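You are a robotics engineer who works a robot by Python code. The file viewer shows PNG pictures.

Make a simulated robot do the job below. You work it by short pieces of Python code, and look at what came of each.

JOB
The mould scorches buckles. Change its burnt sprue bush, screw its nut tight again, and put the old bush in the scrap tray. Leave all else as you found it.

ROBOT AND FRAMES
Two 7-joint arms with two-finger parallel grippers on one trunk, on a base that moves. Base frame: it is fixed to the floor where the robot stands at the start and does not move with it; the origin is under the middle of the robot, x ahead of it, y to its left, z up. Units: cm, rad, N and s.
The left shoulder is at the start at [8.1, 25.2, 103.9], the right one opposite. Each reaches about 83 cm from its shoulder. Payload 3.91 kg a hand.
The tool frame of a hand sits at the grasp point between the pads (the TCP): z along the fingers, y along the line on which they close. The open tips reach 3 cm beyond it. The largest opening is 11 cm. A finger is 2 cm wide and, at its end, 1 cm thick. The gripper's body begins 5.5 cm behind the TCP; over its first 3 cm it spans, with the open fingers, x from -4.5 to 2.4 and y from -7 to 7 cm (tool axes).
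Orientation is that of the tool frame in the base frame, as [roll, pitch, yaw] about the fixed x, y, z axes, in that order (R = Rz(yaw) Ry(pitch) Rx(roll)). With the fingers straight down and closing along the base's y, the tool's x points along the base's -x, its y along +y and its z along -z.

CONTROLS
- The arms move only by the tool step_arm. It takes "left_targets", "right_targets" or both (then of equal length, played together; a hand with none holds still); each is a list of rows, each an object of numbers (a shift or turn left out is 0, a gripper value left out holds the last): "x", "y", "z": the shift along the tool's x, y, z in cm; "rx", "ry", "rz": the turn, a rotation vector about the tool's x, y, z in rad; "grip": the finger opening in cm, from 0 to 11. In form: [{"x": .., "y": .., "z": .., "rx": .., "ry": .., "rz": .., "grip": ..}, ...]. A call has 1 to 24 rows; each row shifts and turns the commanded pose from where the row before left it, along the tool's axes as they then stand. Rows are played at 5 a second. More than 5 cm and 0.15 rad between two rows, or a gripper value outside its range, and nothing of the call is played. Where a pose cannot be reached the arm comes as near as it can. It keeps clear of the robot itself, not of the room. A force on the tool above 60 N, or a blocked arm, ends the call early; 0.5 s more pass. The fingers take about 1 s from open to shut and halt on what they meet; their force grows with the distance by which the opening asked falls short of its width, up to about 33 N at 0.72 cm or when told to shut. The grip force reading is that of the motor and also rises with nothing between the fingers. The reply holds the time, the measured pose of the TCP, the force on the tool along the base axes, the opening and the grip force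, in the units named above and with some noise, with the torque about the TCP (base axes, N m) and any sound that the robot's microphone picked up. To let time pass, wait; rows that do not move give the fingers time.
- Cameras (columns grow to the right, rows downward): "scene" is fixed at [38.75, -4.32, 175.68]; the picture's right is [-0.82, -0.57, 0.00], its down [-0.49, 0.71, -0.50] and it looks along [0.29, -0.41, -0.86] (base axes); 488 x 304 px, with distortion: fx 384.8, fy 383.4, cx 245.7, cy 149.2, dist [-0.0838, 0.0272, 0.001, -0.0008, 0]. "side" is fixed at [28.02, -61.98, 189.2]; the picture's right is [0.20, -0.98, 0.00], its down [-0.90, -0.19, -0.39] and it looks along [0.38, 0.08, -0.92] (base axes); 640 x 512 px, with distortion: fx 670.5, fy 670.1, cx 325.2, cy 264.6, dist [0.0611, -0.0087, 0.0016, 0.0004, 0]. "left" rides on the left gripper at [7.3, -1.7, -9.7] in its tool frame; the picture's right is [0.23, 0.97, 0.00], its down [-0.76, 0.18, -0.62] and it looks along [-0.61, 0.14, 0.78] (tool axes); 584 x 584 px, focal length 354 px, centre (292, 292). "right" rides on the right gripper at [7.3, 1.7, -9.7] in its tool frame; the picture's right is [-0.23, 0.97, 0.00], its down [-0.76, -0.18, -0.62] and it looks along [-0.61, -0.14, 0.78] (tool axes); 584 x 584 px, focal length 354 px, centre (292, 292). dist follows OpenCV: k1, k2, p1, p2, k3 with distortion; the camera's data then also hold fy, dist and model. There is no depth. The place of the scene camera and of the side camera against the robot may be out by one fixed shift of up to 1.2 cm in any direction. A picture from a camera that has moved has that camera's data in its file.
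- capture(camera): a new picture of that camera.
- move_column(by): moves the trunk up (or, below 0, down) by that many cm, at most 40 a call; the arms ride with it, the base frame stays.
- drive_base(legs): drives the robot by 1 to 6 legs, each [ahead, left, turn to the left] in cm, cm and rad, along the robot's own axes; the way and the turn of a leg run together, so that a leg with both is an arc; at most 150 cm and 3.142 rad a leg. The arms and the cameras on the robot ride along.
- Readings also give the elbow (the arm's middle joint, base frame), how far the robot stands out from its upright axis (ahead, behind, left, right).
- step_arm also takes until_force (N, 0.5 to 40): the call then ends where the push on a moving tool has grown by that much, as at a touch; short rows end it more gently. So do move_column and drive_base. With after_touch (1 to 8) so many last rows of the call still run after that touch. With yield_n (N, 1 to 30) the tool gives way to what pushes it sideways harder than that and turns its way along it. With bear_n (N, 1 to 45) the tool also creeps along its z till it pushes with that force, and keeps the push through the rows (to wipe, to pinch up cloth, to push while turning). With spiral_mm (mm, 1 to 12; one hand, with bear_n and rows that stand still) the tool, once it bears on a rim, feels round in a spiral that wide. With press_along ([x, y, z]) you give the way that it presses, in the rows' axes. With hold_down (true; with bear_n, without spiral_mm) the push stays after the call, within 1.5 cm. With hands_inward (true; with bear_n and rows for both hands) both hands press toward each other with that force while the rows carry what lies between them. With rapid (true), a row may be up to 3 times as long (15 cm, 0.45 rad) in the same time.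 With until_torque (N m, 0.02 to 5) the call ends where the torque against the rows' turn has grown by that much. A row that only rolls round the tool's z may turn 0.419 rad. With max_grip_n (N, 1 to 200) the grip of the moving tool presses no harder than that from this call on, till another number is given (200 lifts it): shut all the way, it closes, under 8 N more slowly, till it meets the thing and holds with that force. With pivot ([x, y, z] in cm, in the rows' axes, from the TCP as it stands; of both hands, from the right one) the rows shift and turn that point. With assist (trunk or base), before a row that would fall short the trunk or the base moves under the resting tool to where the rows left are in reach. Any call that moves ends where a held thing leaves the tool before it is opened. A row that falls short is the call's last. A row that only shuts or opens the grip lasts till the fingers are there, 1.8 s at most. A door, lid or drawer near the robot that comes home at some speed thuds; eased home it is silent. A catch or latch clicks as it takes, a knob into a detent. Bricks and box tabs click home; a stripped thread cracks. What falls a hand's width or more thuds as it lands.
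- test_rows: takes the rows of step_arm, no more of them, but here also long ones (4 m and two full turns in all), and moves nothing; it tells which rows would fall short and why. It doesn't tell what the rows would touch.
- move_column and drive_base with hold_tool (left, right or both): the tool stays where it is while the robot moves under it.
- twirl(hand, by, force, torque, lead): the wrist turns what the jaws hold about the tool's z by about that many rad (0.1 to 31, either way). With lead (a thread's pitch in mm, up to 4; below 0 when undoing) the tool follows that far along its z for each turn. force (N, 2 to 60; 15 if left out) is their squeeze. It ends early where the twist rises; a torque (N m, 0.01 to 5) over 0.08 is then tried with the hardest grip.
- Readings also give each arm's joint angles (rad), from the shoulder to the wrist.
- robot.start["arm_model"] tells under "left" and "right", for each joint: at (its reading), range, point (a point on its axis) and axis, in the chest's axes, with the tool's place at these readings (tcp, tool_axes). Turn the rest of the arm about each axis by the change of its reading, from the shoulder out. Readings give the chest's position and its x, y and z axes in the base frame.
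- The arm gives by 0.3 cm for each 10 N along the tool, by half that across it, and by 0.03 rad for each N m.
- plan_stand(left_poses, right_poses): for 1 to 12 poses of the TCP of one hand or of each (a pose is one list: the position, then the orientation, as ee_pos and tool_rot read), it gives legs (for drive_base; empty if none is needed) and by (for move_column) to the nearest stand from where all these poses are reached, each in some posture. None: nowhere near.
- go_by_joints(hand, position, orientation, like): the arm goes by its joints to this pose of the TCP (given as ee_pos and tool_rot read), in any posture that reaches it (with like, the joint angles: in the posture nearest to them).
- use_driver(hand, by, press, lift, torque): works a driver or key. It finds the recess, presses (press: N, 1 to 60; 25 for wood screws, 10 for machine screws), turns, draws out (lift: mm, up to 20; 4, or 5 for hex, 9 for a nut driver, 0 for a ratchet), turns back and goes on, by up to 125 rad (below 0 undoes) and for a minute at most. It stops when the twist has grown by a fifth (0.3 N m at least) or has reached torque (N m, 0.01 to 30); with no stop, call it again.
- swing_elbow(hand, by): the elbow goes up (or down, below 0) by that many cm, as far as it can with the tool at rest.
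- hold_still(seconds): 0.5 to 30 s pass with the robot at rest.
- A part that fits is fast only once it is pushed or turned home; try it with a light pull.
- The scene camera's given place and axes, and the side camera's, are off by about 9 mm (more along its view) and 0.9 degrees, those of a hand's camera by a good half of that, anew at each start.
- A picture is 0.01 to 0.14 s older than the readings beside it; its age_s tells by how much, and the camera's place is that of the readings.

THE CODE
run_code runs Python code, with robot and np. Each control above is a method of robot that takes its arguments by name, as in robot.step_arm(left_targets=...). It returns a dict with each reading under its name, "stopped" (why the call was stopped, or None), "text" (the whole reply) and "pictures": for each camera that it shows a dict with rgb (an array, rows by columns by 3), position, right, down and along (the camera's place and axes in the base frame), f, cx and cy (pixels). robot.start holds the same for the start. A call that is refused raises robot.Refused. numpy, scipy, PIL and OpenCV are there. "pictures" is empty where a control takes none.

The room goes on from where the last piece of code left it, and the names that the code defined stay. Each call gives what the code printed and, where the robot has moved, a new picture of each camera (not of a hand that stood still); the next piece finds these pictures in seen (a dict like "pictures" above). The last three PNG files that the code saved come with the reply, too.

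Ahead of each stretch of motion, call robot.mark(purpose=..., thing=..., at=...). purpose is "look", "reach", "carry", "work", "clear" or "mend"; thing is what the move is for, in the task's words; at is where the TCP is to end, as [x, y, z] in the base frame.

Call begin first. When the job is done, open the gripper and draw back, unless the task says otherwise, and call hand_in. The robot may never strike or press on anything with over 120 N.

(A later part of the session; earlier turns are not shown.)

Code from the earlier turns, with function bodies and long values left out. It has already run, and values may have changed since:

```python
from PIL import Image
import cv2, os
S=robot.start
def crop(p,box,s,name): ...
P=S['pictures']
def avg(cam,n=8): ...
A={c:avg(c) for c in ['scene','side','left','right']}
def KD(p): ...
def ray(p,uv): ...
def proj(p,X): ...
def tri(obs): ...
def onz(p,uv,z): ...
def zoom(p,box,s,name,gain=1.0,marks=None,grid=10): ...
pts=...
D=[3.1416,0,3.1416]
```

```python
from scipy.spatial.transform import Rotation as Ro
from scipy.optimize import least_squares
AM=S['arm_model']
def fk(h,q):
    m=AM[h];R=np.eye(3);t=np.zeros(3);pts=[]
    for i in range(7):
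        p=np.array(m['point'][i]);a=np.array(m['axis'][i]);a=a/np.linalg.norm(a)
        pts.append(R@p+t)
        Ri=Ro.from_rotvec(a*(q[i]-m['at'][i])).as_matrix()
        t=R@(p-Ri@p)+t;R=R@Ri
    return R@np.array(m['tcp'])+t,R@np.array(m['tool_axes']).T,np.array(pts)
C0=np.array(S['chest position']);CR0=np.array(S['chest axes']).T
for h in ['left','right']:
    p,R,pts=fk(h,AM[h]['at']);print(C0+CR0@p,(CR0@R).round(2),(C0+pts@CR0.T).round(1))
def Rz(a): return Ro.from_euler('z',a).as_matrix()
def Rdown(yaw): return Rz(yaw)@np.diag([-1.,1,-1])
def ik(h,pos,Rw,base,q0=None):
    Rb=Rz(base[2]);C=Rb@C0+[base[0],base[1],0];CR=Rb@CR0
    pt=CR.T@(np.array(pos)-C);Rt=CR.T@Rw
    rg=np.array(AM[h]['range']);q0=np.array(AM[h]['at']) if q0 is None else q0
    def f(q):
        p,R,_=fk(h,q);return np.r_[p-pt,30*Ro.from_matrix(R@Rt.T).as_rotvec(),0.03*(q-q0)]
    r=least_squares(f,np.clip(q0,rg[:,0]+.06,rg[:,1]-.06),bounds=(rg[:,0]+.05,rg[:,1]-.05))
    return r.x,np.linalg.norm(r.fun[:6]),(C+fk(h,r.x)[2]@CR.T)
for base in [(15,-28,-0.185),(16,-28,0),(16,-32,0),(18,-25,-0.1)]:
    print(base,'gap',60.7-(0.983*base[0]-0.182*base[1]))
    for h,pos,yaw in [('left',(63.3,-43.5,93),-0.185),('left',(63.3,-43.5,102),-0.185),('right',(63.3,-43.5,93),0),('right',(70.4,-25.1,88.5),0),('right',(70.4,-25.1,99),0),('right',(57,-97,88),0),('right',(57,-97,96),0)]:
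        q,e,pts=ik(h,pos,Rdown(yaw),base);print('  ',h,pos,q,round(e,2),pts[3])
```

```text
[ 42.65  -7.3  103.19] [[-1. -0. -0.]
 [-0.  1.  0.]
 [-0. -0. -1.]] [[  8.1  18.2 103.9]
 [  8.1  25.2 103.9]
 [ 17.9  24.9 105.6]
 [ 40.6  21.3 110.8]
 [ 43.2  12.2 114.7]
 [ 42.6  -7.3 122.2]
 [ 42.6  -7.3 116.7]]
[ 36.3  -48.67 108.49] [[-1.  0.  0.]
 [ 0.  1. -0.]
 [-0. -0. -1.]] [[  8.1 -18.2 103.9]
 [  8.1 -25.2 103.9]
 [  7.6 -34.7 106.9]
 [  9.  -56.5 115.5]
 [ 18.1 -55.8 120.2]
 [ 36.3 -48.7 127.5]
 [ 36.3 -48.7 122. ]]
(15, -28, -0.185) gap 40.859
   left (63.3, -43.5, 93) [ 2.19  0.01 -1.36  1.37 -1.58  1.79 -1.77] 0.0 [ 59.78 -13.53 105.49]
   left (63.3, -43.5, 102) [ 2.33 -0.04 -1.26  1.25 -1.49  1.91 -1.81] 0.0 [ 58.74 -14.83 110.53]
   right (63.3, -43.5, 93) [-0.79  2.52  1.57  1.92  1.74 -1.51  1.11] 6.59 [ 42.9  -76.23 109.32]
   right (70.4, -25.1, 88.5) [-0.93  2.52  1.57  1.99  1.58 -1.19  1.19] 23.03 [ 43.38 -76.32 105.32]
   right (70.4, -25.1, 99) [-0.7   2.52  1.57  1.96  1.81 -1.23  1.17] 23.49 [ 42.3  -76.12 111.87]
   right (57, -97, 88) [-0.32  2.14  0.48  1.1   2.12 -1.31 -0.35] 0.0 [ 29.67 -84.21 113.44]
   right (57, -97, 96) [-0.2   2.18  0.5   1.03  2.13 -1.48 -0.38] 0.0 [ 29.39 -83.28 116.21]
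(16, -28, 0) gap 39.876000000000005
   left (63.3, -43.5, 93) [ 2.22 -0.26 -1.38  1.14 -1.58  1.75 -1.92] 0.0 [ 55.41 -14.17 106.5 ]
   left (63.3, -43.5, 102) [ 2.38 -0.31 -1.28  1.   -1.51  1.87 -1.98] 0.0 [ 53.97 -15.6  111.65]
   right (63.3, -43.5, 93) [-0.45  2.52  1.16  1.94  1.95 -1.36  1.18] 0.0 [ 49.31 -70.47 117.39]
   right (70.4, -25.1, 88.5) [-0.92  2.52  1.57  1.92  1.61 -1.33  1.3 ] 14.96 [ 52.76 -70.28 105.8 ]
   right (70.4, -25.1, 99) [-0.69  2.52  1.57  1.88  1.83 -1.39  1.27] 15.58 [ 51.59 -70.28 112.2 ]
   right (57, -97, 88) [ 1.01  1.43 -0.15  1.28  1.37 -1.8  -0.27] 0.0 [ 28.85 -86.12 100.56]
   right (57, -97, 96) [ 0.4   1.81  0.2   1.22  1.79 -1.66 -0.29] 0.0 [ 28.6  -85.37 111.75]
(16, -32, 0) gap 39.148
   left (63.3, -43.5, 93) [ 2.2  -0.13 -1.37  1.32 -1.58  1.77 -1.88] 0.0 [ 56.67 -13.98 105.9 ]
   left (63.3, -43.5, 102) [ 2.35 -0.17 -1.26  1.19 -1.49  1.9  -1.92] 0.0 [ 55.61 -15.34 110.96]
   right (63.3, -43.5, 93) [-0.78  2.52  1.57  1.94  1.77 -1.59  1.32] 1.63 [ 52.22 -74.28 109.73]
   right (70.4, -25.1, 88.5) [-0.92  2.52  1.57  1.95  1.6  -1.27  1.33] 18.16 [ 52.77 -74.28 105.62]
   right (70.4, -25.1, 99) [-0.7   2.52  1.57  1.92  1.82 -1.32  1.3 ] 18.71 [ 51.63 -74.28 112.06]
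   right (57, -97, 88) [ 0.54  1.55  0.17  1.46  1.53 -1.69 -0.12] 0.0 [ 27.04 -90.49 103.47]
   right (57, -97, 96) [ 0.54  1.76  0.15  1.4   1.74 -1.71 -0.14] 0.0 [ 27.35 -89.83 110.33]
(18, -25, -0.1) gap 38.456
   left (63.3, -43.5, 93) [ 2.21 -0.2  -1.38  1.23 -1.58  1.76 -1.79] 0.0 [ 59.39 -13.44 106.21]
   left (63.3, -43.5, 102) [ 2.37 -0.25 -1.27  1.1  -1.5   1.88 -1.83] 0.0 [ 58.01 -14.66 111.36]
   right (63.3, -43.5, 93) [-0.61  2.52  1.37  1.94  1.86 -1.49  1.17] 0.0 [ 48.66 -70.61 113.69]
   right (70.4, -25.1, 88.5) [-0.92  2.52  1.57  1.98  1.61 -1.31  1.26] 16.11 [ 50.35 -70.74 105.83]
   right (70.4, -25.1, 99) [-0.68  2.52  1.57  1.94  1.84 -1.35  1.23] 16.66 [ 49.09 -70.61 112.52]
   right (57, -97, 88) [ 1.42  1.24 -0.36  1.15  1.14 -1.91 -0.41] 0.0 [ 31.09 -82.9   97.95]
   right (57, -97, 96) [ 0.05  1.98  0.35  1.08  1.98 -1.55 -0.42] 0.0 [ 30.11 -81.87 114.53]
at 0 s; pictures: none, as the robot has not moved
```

```python
qm=np.array([2.2,0.1,1.3,1.4,1.5,-1.8,1.5])
print(fk('right',qm)[0],fk('right',qm)[1])
for sg in [1,-1]:
  qm[2]=1.3*sg
  q,e,pts=ik('right',(42.6,7.3,103.2),Rdown(0),(0,0,0),qm);print(q,e,pts[3])
  if e<0.05: qR=q.copy()
for base in [(15,-28,-0.185),(16,-28,-0.1),(16,-30,-0.1),(16,-32,0)]:
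    print(base)
    for h,pos,yaw in [('right',(63.3,-43.5,93),0),('right',(70.4,-25.1,88.5),0),('right',(70.4,-25.1,99),0),('right',(57,-97,88),-0.2),('right',(57,-97,96),-0.2)]:
        q,e,pts=ik(h,pos,Rdown(yaw),base,qR);print('  ',h,pos,q,round(e,2),pts[3])
def Rt(rot): return Ro.from_euler('xyz',rot).as_matrix()
def rows_between(p0,R0,wps):
    rows=[];p=np.array(p0,float);R=R0
    for w in wps:
        d=R.T@(np.array(w[0])-p);rv=Ro.from_matrix(R.T@w[1]).as_rotvec()
        r=dict(x=float(d[0]),y=float(d[1]),z=float(d[2]),rx=float(rv[0]),ry=float(rv[1]),rz=float(rv[2]))
        if len(w)>2 and w[2] is not None: r['grip']=float(w[2])
        rows.append(r);p=np.array(w[0],float);R=w[1]
    return rows
base=(16,-30,-0.1)
def rel(pos,yaw): return (Rz(-base[2])@(np.array(pos)-[base[0],base[1],0]),Rdown(yaw-base[2]))
seq=[rel((60,-46,102),-0.185),rel((63.3,-43.5,93),-0.185),rel((63.3,-43.5,99),-0.185),rel((57,-97,96),-0.185),rel((57,-97,88),-0.185),rel((57,-97,96),-0.185),rel((63.3,-43.5,99),-0.185),rel((70.4,-25.1,99),-0.185),rel((70.4,-25.1,88.5),-0.185)]
print([s[0] for s in seq])
print(robot.test_rows(right_targets=rows_between(S['right_ee_pos'],Rt(S['right_tool_rot']),seq))['text'])
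seq=[rel((60,-43,102),-0.185),rel((63.3,-43.5,93),-0.185),rel((63.3,-43.5,99),-0.185),rel((55,-2,104),-0.185)]
print(robot.test_rows(left_targets=rows_between(S['left_ee_pos'],Rt(S['left_tool_rot']),seq))['text'])
```

```text
[ 19.08 -51.59  43.78] [[-0.85 -0.26 -0.45]
 [ 0.02 -0.88  0.48]
 [-0.52  0.4   0.75]]
[ 2.32 -0.04 -1.18  1.51  1.72 -1.96  1.61] 8.421078018105094e-05 [ 40.64 -21.08 110.23]
[ 2.32 -0.04 -1.19  1.51  1.73 -1.95  1.6 ] 1.2173765378828106e-05 [ 40.6  -21.18 110.49]
(15, -28, -0.185)
   right (63.3, -43.5, 93) [ 2.12  0.36 -1.28  1.69  1.57 -1.85  1.14] 0.0 [ 48.26 -69.11 103.63]
   right (70.4, -25.1, 88.5) [ 2.16 -0.25 -1.43  0.94  1.49 -1.68  1.  ] 0.0 [ 51.34 -49.17 104.35]
   right (70.4, -25.1, 99) [ 2.34 -0.31 -1.33  0.79  1.57 -1.83  0.94] 0.0 [ 50.36 -47.26 110.27]
   right (57, -97, 88) [ 2.09  1.17 -1.35  1.1   1.48 -1.7  -0.06] 0.0 [ 28.33 -86.15 103.46]
   right (57, -97, 96) [ 2.26  1.12 -1.34  1.03  1.44 -1.87 -0.09] 0.0 [ 29.66 -85.6  106.34]
(16, -28, -0.1)
   right (63.3, -43.5, 93) [ 2.1   0.5  -1.25  1.83  1.6  -1.87  1.23] 0.0 [ 50.7  -70.19 102.99]
   right (70.4, -25.1, 88.5) [ 2.14 -0.08 -1.42  1.16  1.49 -1.7   1.14] 0.0 [ 54.87 -51.49 103.66]
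   right (70.4, -25.1, 99) [ 2.3  -0.13 -1.31  1.05  1.58 -1.85  1.1 ] 0.0 [ 54.25 -49.97 109.44]
   right (57, -97, 88) [ 2.07  1.36 -1.36  1.22  1.51 -1.68 -0.05] 0.0 [ 28.12 -86.65 103.69]
   right (57, -97, 96) [ 2.24  1.31 -1.31  1.15  1.45 -1.89 -0.07] 0.0 [ 29.64 -86.27 105.61]
(16, -30, -0.1)
   right (63.3, -43.5, 93) [ 2.1   0.44 -1.26  1.81  1.59 -1.86  1.26] 0.0 [ 51.53 -70.61 103.13]
   right (70.4, -25.1, 88.5) [ 2.14 -0.15 -1.42  1.09  1.49 -1.7   1.13] 0.0 [ 54.65 -51.39 103.9 ]
   right (70.4, -25.1, 99) [ 2.32 -0.19 -1.32  0.97  1.58 -1.84  1.08] 0.0 [ 53.87 -49.82 109.74]
   right (57, -97, 88) [ 2.07  1.38 -1.36  1.31  1.52 -1.68  0.03] 0.0 [ 27.44 -88.78 103.69]
   right (57, -97, 96) [ 2.22  1.33 -1.29  1.25  1.47 -1.9   0.01] 0.0 [ 28.95 -88.44 105.38]
(16, -32, 0)
   right (63.3, -43.5, 93) [ 2.09  0.53 -1.24  1.89  1.61 -1.87  1.36] 0.0 [ 54.26 -71.54 102.8 ]
   right (70.4, -25.1, 88.5) [ 2.13 -0.05 -1.41  1.18  1.49 -1.71  1.22] 0.0 [ 57.21 -52.71 103.53]
   right (70.4, -25.1, 99) [ 2.3  -0.09 -1.31  1.07  1.58 -1.86  1.18] 0.0 [ 56.52 -51.26 109.31]
   right (57, -97, 88) [ 2.1   1.57 -1.42  1.46  1.56 -1.66  0.08] 0.0 [ 26.97 -90.5  104.17]
   right (57, -97, 96) [ 2.22  1.52 -1.29  1.4   1.51 -1.91  0.07] 0.0 [ 28.59 -90.3  104.99]
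[array([ 45.38, -11.53, 102.  ]), array([48.41, -8.71, 93.  ]), array([48.41, -8.71, 99.  ]), array([ 47.48, -62.57,  96.  ]), array([ 47.48, -62.57,  88.  ]), array([ 47.48, -62.57,  96.  ]), array([48.41, -8.71, 99.  ]), array([53.64, 10.31, 99.  ]), array([53.64, 10.31, 88.5 ])]
right hand would fall short: row 1, 2, 3, 4, 7, 8, 9 (row 1: the arm would meet the other arm; short by 3.7 cm and 0.0 rad; the last pose is in reach with the trunk moved by 5.0 cm; with assist the robot looks for a place from which the rows are in reach)
every row is in reach
at 0 s; pictures: scene, side
```

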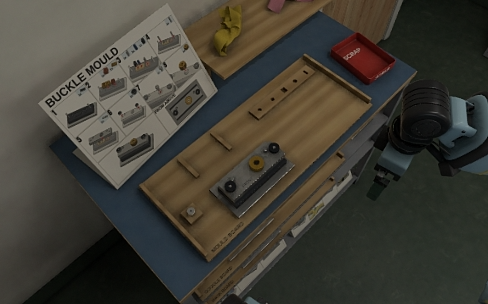

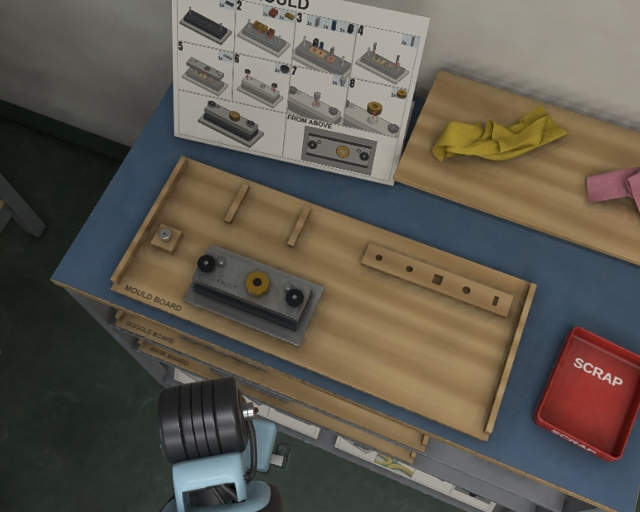

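```python
base=(16,-30,-0.1)
def T(base,lp):
    def rel(pos,yaw): return (Rz(-base[2])@(np.array(pos)-[base[0],base[1],0]),Rdown(yaw-base[2]))
    seq=[rel((58,-65,104),-0.185),rel((60,-46,102),-0.185),rel((63.3,-43.5,93),-0.185),rel((63.3,-43.5,99),-0.185),rel((57,-97,96),-0.185),rel((57,-97,88),-0.185),rel((57,-97,96),-0.185),rel((63.3,-43.5,99),-0.185),rel((70.4,-25.1,99),-0.185),rel((70.4,-25.1,88.5),-0.185)]
    ls=[rel(lp,-0.185)]*len(seq)
    print(base,lp,robot.test_rows(left_targets=rows_between(S['left_ee_pos'],Rt(S['left_tool_rot']),ls),right_targets=rows_between(S['right_ee_pos'],Rt(S['right_tool_rot']),seq))['text'])
T((16,-30,-0.1),(62,0,102))
T((16,-30,-0.1),(62,-5,100))
T((16,-28,0),(62,0,102))
T((14,-28,0),(62,0,102))
```

```text
(16, -30, -0.1) (62, 0, 102) right hand would fall short: row 2, 3, 4, 8, 9, 10 (row 2: joint 2 at its end (1 is at the shoulder); short by 0.8 cm and 0.0 rad; the last pose is in reach with the trunk moved by 5.0 cm; with assist the robot looks for a place from which the rows are in reach)
(16, -30, -0.1) (62, -5, 100) right hand would fall short: row 2, 3, 4, 8, 9, 10 (row 2: joint 2 at its end (1 is at the shoulder); short by 0.9 cm and 0.0 rad; the last pose is in reach with the trunk moved by 5.0 cm; with assist the robot looks for a place from which the rows are in reach)
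(16, -28, 0) (62, 0, 102) right hand would fall short: row 9, 10 (row 9: joint 2 at its end (1 is at the shoulder); short by 16.9 cm and 0.0 rad; the last pose is in reach with the trunk moved by 5.0 cm; with assist the robot looks for a place from which the rows are in reach)
(14, -28, 0) (62, 0, 102) right hand would fall short: row 9, 10 (row 9: joint 2 at its end (1 is at the shoulder); short by 17.8 cm and 0.0 rad; the last pose is in reach with the trunk moved by 5.0 cm; with assist the robot looks for a place from which the rows are in reach)
at 0 s; pictures: scene, side
```

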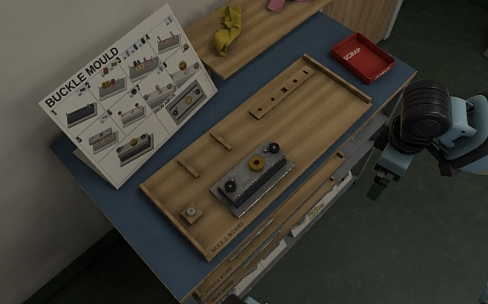

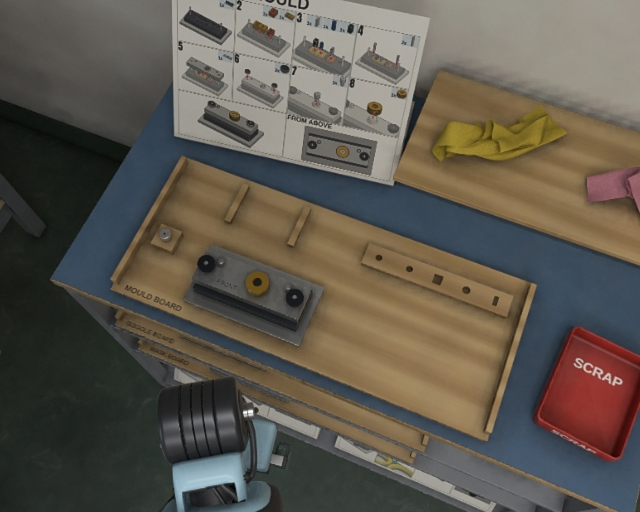

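```python
robot.mark(purpose="reach",thing="nut",at=[57.7,-41.5,103.2])
r=robot.drive_base(legs=[[17.4,-29.1,-0.1]])
print(r['text'])
```

```text
time_s: 3.5
left_ee_pos: [57.87, -41.28, 103.19]
left_tool_rot: [-3.139, 0.0, 3.05]
left_force: [-0.8, 0.1, 0.2]
left_moment: [0.03, -0.01, 0.01]
left_opening: 10.99
left_grasp_force: 0.1
left_joint angles: [2.335, -0.033, -1.206, 1.506, -1.407, 1.936, -1.538]
left_elbow: [58.45, -13.01, 110.88]
right_ee_pos: [47.77, -81.84, 108.44]
right_tool_rot: [3.141, 0.0, 3.049]
right_force: [0.1, -0.6, 0.8]
right_moment: [0.03, 0.0, 0.0]
right_opening: 10.96
right_grasp_force: 0.0
right_joint angles: [0.759, 1.888, 0.311, 1.838, 2.03, -1.93, 0.375]
right_elbow: [19.68, -87.2, 115.4]
trunk travel left (down, up): [-30.0, 21.4]
robot x, y, heading: [16.34, -29.74, -0.091]
stands out: [48.7, 31.6, 31.3, 63.8]
chest position: [22.67, -30.71, 104.91]
chest axes: [[0.8291, -0.0774, -0.5537], [0.0932, 0.9957, 0.0003], [0.5512, -0.0518, 0.8327]]
at 3 s; pictures: scene, right, left, side
```

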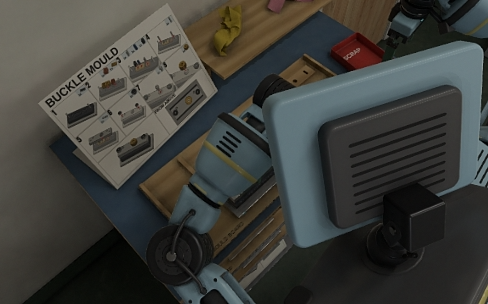

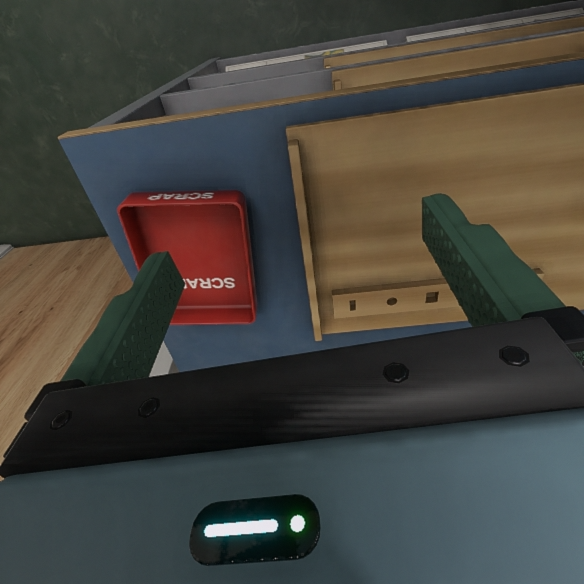

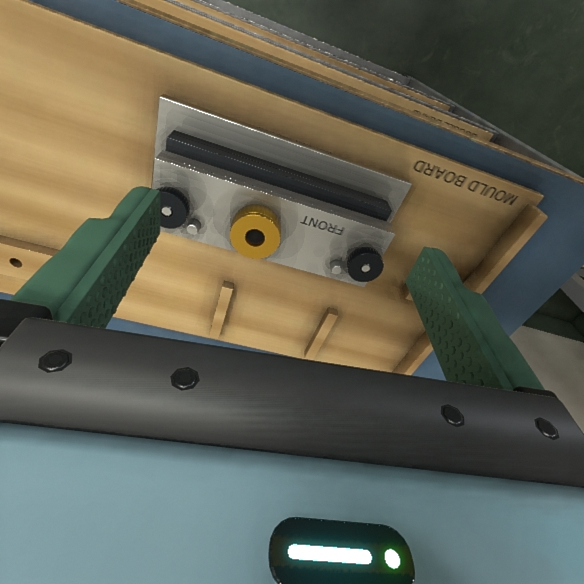

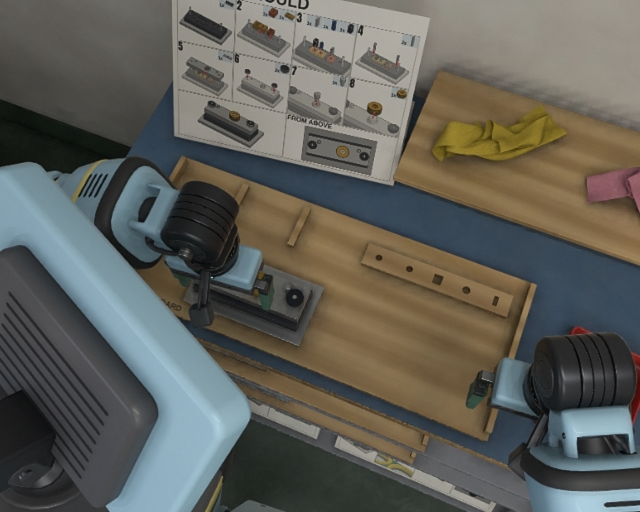

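```python
def avgp(cam,n=10):
    rs=[robot.capture(camera=cam) for _ in range(n)]
    ps=[r['pictures'][cam] for r in rs]
    p=dict(ps[-1]); p['rgb']=np.clip(np.mean([q['rgb'].astype(float) for q in ps],0),0,255).astype(np.uint8)
    for k in ['position','right','down','along']:
        p[k]=np.mean([q[k] for q in ps],0)
    if cam in('left','right') and cam+'_ee_pos' in rs[0]:
        p['tcp']=np.mean([r[cam+'_ee_pos'] for r in rs],0)
        p['R']=Ro.from_euler('xyz',[r[cam+'_tool_rot'] for r in rs]).mean().as_matrix()
        p['F']=np.mean([r[cam+'_force'] for r in rs],0);p['M']=np.mean([r[cam+'_moment'] for r in rs],0)
        p['open']=np.mean([r[cam+'_opening'] for r in rs])
    return p
print(robot.capture(camera='left')['text'])
L1=avgp('left');R1=avgp('right')
print({k:v for k,v in L1.items() if k!='rgb'})
zoom(L1,(140,85,290,275),7,'a.png',1.2)
zoom(L1,(280,150,460,370),6,'b.png',1.2)
zoom(R1,(50,110,460,350),3,'c.png',1.3,grid=20)
```

```text
taken
{'position': array([ 50.17, -42.31, 112.87]), 'right': array([-0.14,  0.99,  0.  ]), 'down': array([0.78, 0.11, 0.62]), 'along': array([ 0.62,  0.09, -0.78]), 'f': 353.8, 'cx': 292.0, 'cy': 292.0, 'age_s': 0.037}
at 3 s; pictures: a.png, b.png, c.png
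```

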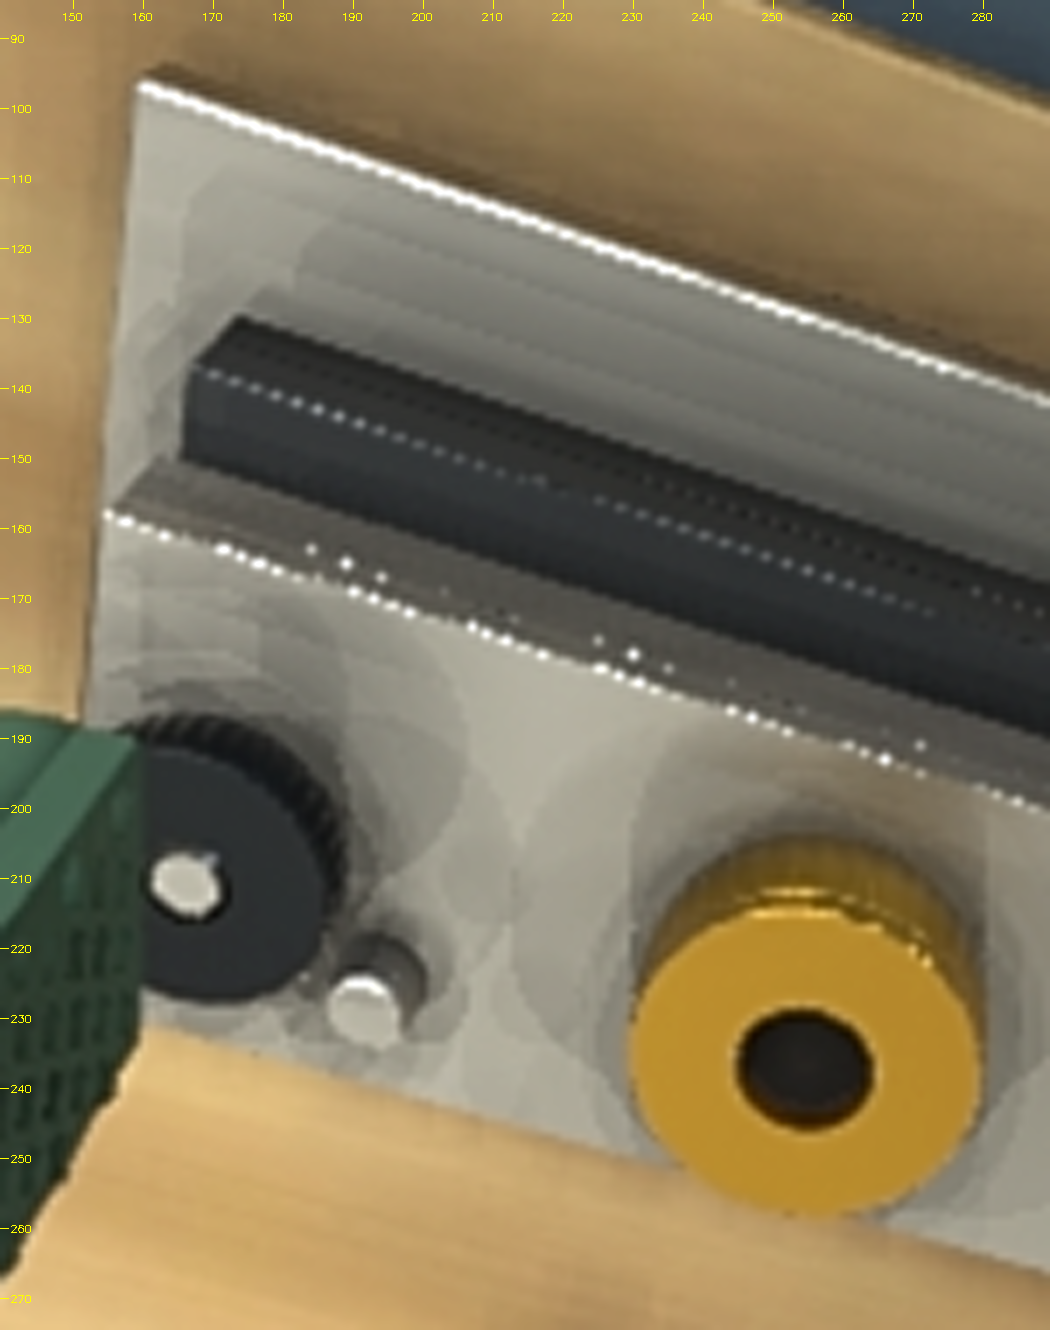

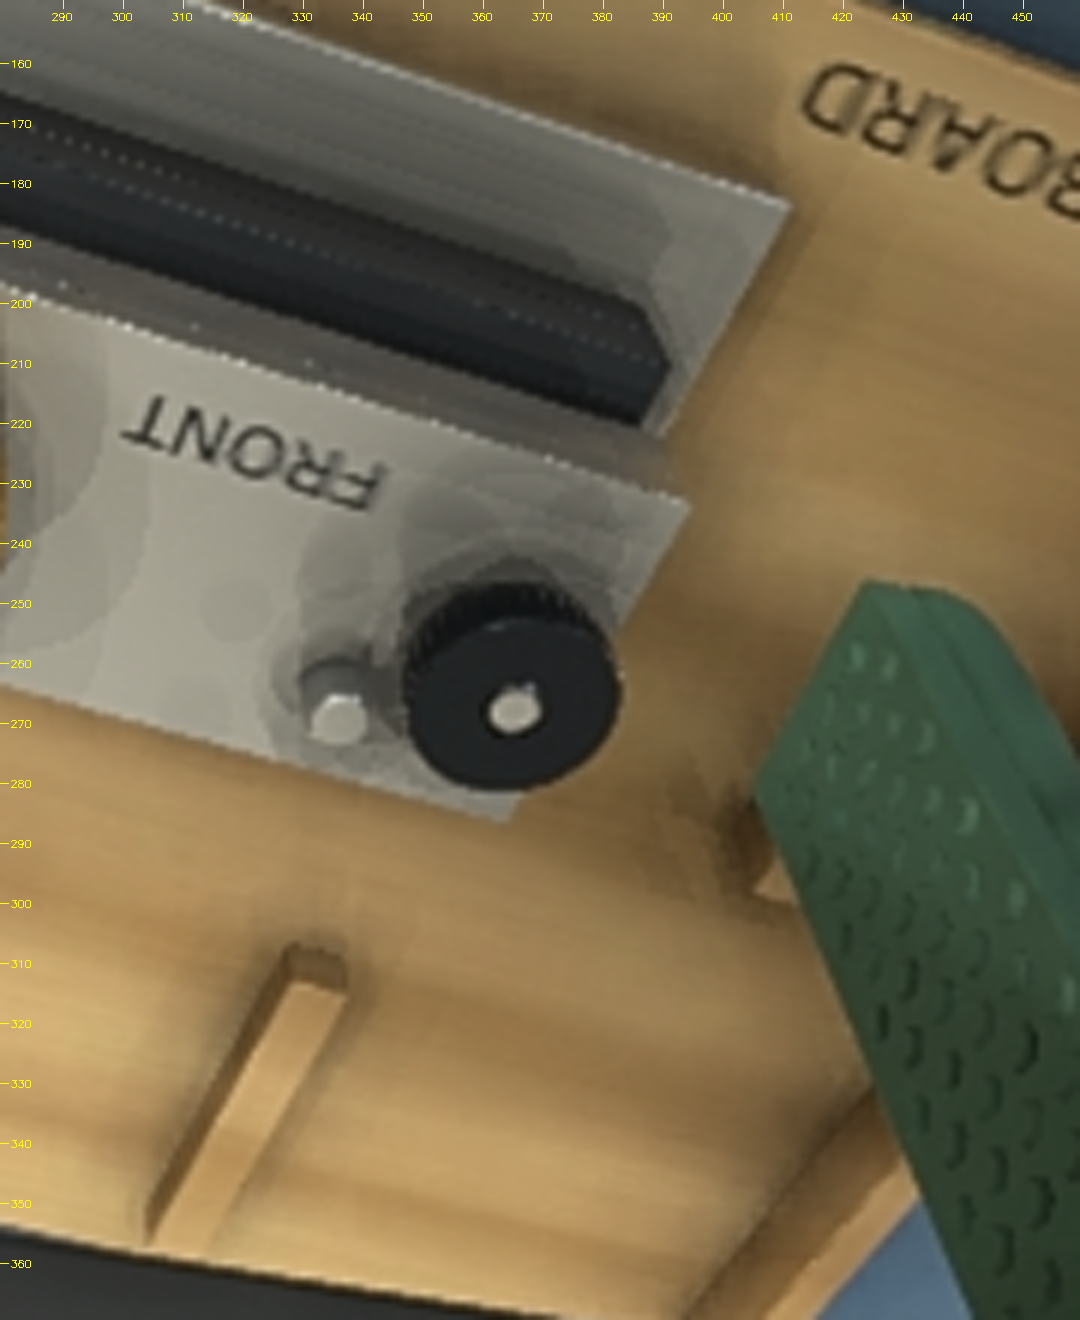

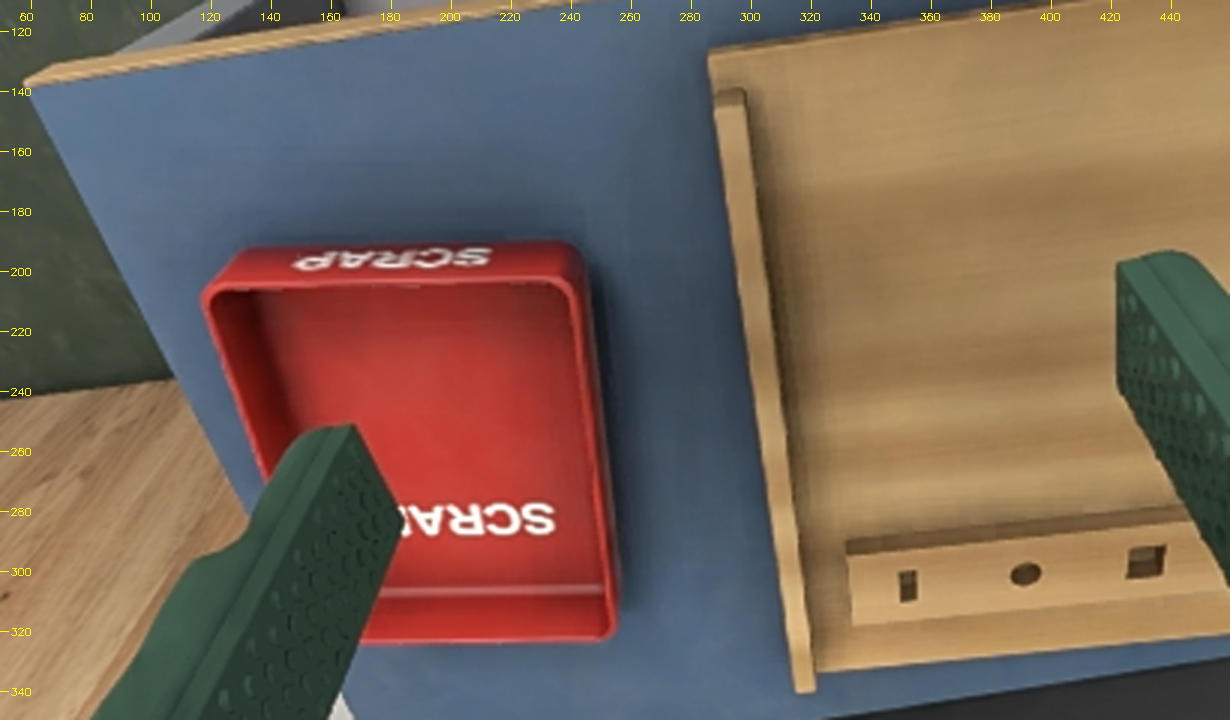

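```python
def mount(h):
    # nominal camera pose in the tool frame
    out=[]
    for rr,p in [(S,S['pictures'][h]),(r0,r0['pictures'][h])]:
        R=Rt(rr[h+'_tool_rot']);Rc=np.stack([p['right'],p['down'],p['along']],1)
        out.append((R.T@(p['position']-np.array(rr[h+'_ee_pos'])),R.T@Rc))
    return np.mean([o[0] for o in out],0),Ro.from_matrix([o[1] for o in out]).mean().as_matrix()
r0=r
MT={h:mount(h) for h in['left','right']}
np.set_printoptions(precision=3,suppress=True)
print(MT)
def toolpose(p,h):
    Rc=Ro.from_matrix(np.stack([p['right'],p['down'],p['along']],1)).as_matrix()
    R=Rc@MT[h][1].T
    return p['position']-R@MT[h][0],R
print(toolpose(L1,'left'),toolpose(R1,'right'))
for h,p in [('left',L1),('right',R1)]:
    t,R=toolpose(p,h)
    print(proj(p,[t+R@np.array([x,y,3]) for y in(-5.5,5.5) for x in (1,-1)]))
zoom(L1,(120,170,200,270),12,'a.png',1.6)
zoom(L1,(385,230,465,330),12,'b.png',1.6)
im1=R1['rgb'][240:310,135:205];im2=R1['rgb'][180:250,400:470]
zoom(R1,(135,235,205,315),12,'c1.png',1.8);zoom(R1,(400,180,470,260),12,'c2.png',1.8)
Image.fromarray(np.hstack([np.array(Image.open('c1.png')),np.array(Image.open('c2.png'))])).save('c.png')
os.remove('c1.png');os.remove('c2.png')
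```

```text
Traceback (most recent call last):
  File "code9", line 10, in <module>
    MT={h:mount(h) for h in['left','right']}
          ~~~~~^^^
  File "code9", line 5, in mount
    for rr,p in [(S,S['pictures'][h]),(r0,r0['pictures'][h])]:
                                          ~~~~~~~~~~~~~~^^^
KeyError: 'left'
at 3 s; pictures: none, as the robot has not moved
```

```python
def mount(h):
    p=S['pictures'][h];R=Rt(S[h+'_tool_rot']);Rc=Ro.from_matrix(np.stack([p['right'],p['down'],p['along']],1)).as_matrix()
    return R.T@(p['position']-np.array(S[h+'_ee_pos'])),R.T@Rc
MT={h:mount(h) for h in['left','right']}
np.set_printoptions(precision=3,suppress=True)
print(MT)
def toolpose(p,h):
    Rc=Ro.from_matrix(np.stack([p['right'],p['down'],p['along']],1)).as_matrix()
    R=Rc@MT[h][1].T
    return p['position']-R@MT[h][0],R
print(toolpose(L1,'left'),toolpose(R1,'right'))
print([robot.capture(camera='left')['pictures']['left']['position'] for i in range(4)])
for h,p in [('left',L1),('right',R1)]:
    t,R=toolpose(p,h)
    print(proj(p,[t+R@np.array([x,y,3]) for y in(-5.5,5.5) for x in (1,-1)]))
zoom(L1,(120,170,200,270),12,'a.png',1.6)
zoom(L1,(385,230,465,330),12,'b.png',1.6)
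zoom(R1,(135,235,205,315),12,'c1.png',1.8);zoom(R1,(400,180,470,260),12,'c2.png',1.8)
Image.fromarray(np.hstack([np.array(Image.open('c1.png')),np.array(Image.open('c2.png'))])).save('c.png')
os.remove('c1.png');os.remove('c2.png')
```

```text
{'left': (array([ 7.351, -1.66 , -9.711]), array([[ 0.228, -0.761, -0.607],
       [ 0.974,  0.178,  0.142],
       [-0.   , -0.624,  0.782]])), 'right': (array([ 7.421,  1.77 , -9.709]), array([[-0.227, -0.762, -0.607],
       [ 0.974, -0.177, -0.142],
       [ 0.001, -0.623,  0.782]]))}
(array([ 57.62 , -41.318, 103.143]), array([[-0.996,  0.091, -0.002],
       [ 0.091,  0.996,  0.001],
       [ 0.002,  0.001, -1.   ]])) (array([ 47.9  , -81.929, 108.437]), array([[-0.996,  0.094,  0.001],
       [ 0.094,  0.996, -0.   ],
       [-0.001, -0.   , -1.   ]]))
[array([ 50.17, -42.31, 112.87]), array([ 50.17, -42.31, 112.87]), array([ 50.17, -42.31, 112.87]), array([ 50.17, -42.31, 112.87])]
[[153.412 191.087]
 [153.902 236.805]
 [423.882 248.529]
 [403.826 285.428]]
[[158.404 250.561]
 [178.476 287.207]
 [427.567 193.9  ]
 [427.299 239.222]]
at 3 s; pictures: a.png, b.png, c.png
```

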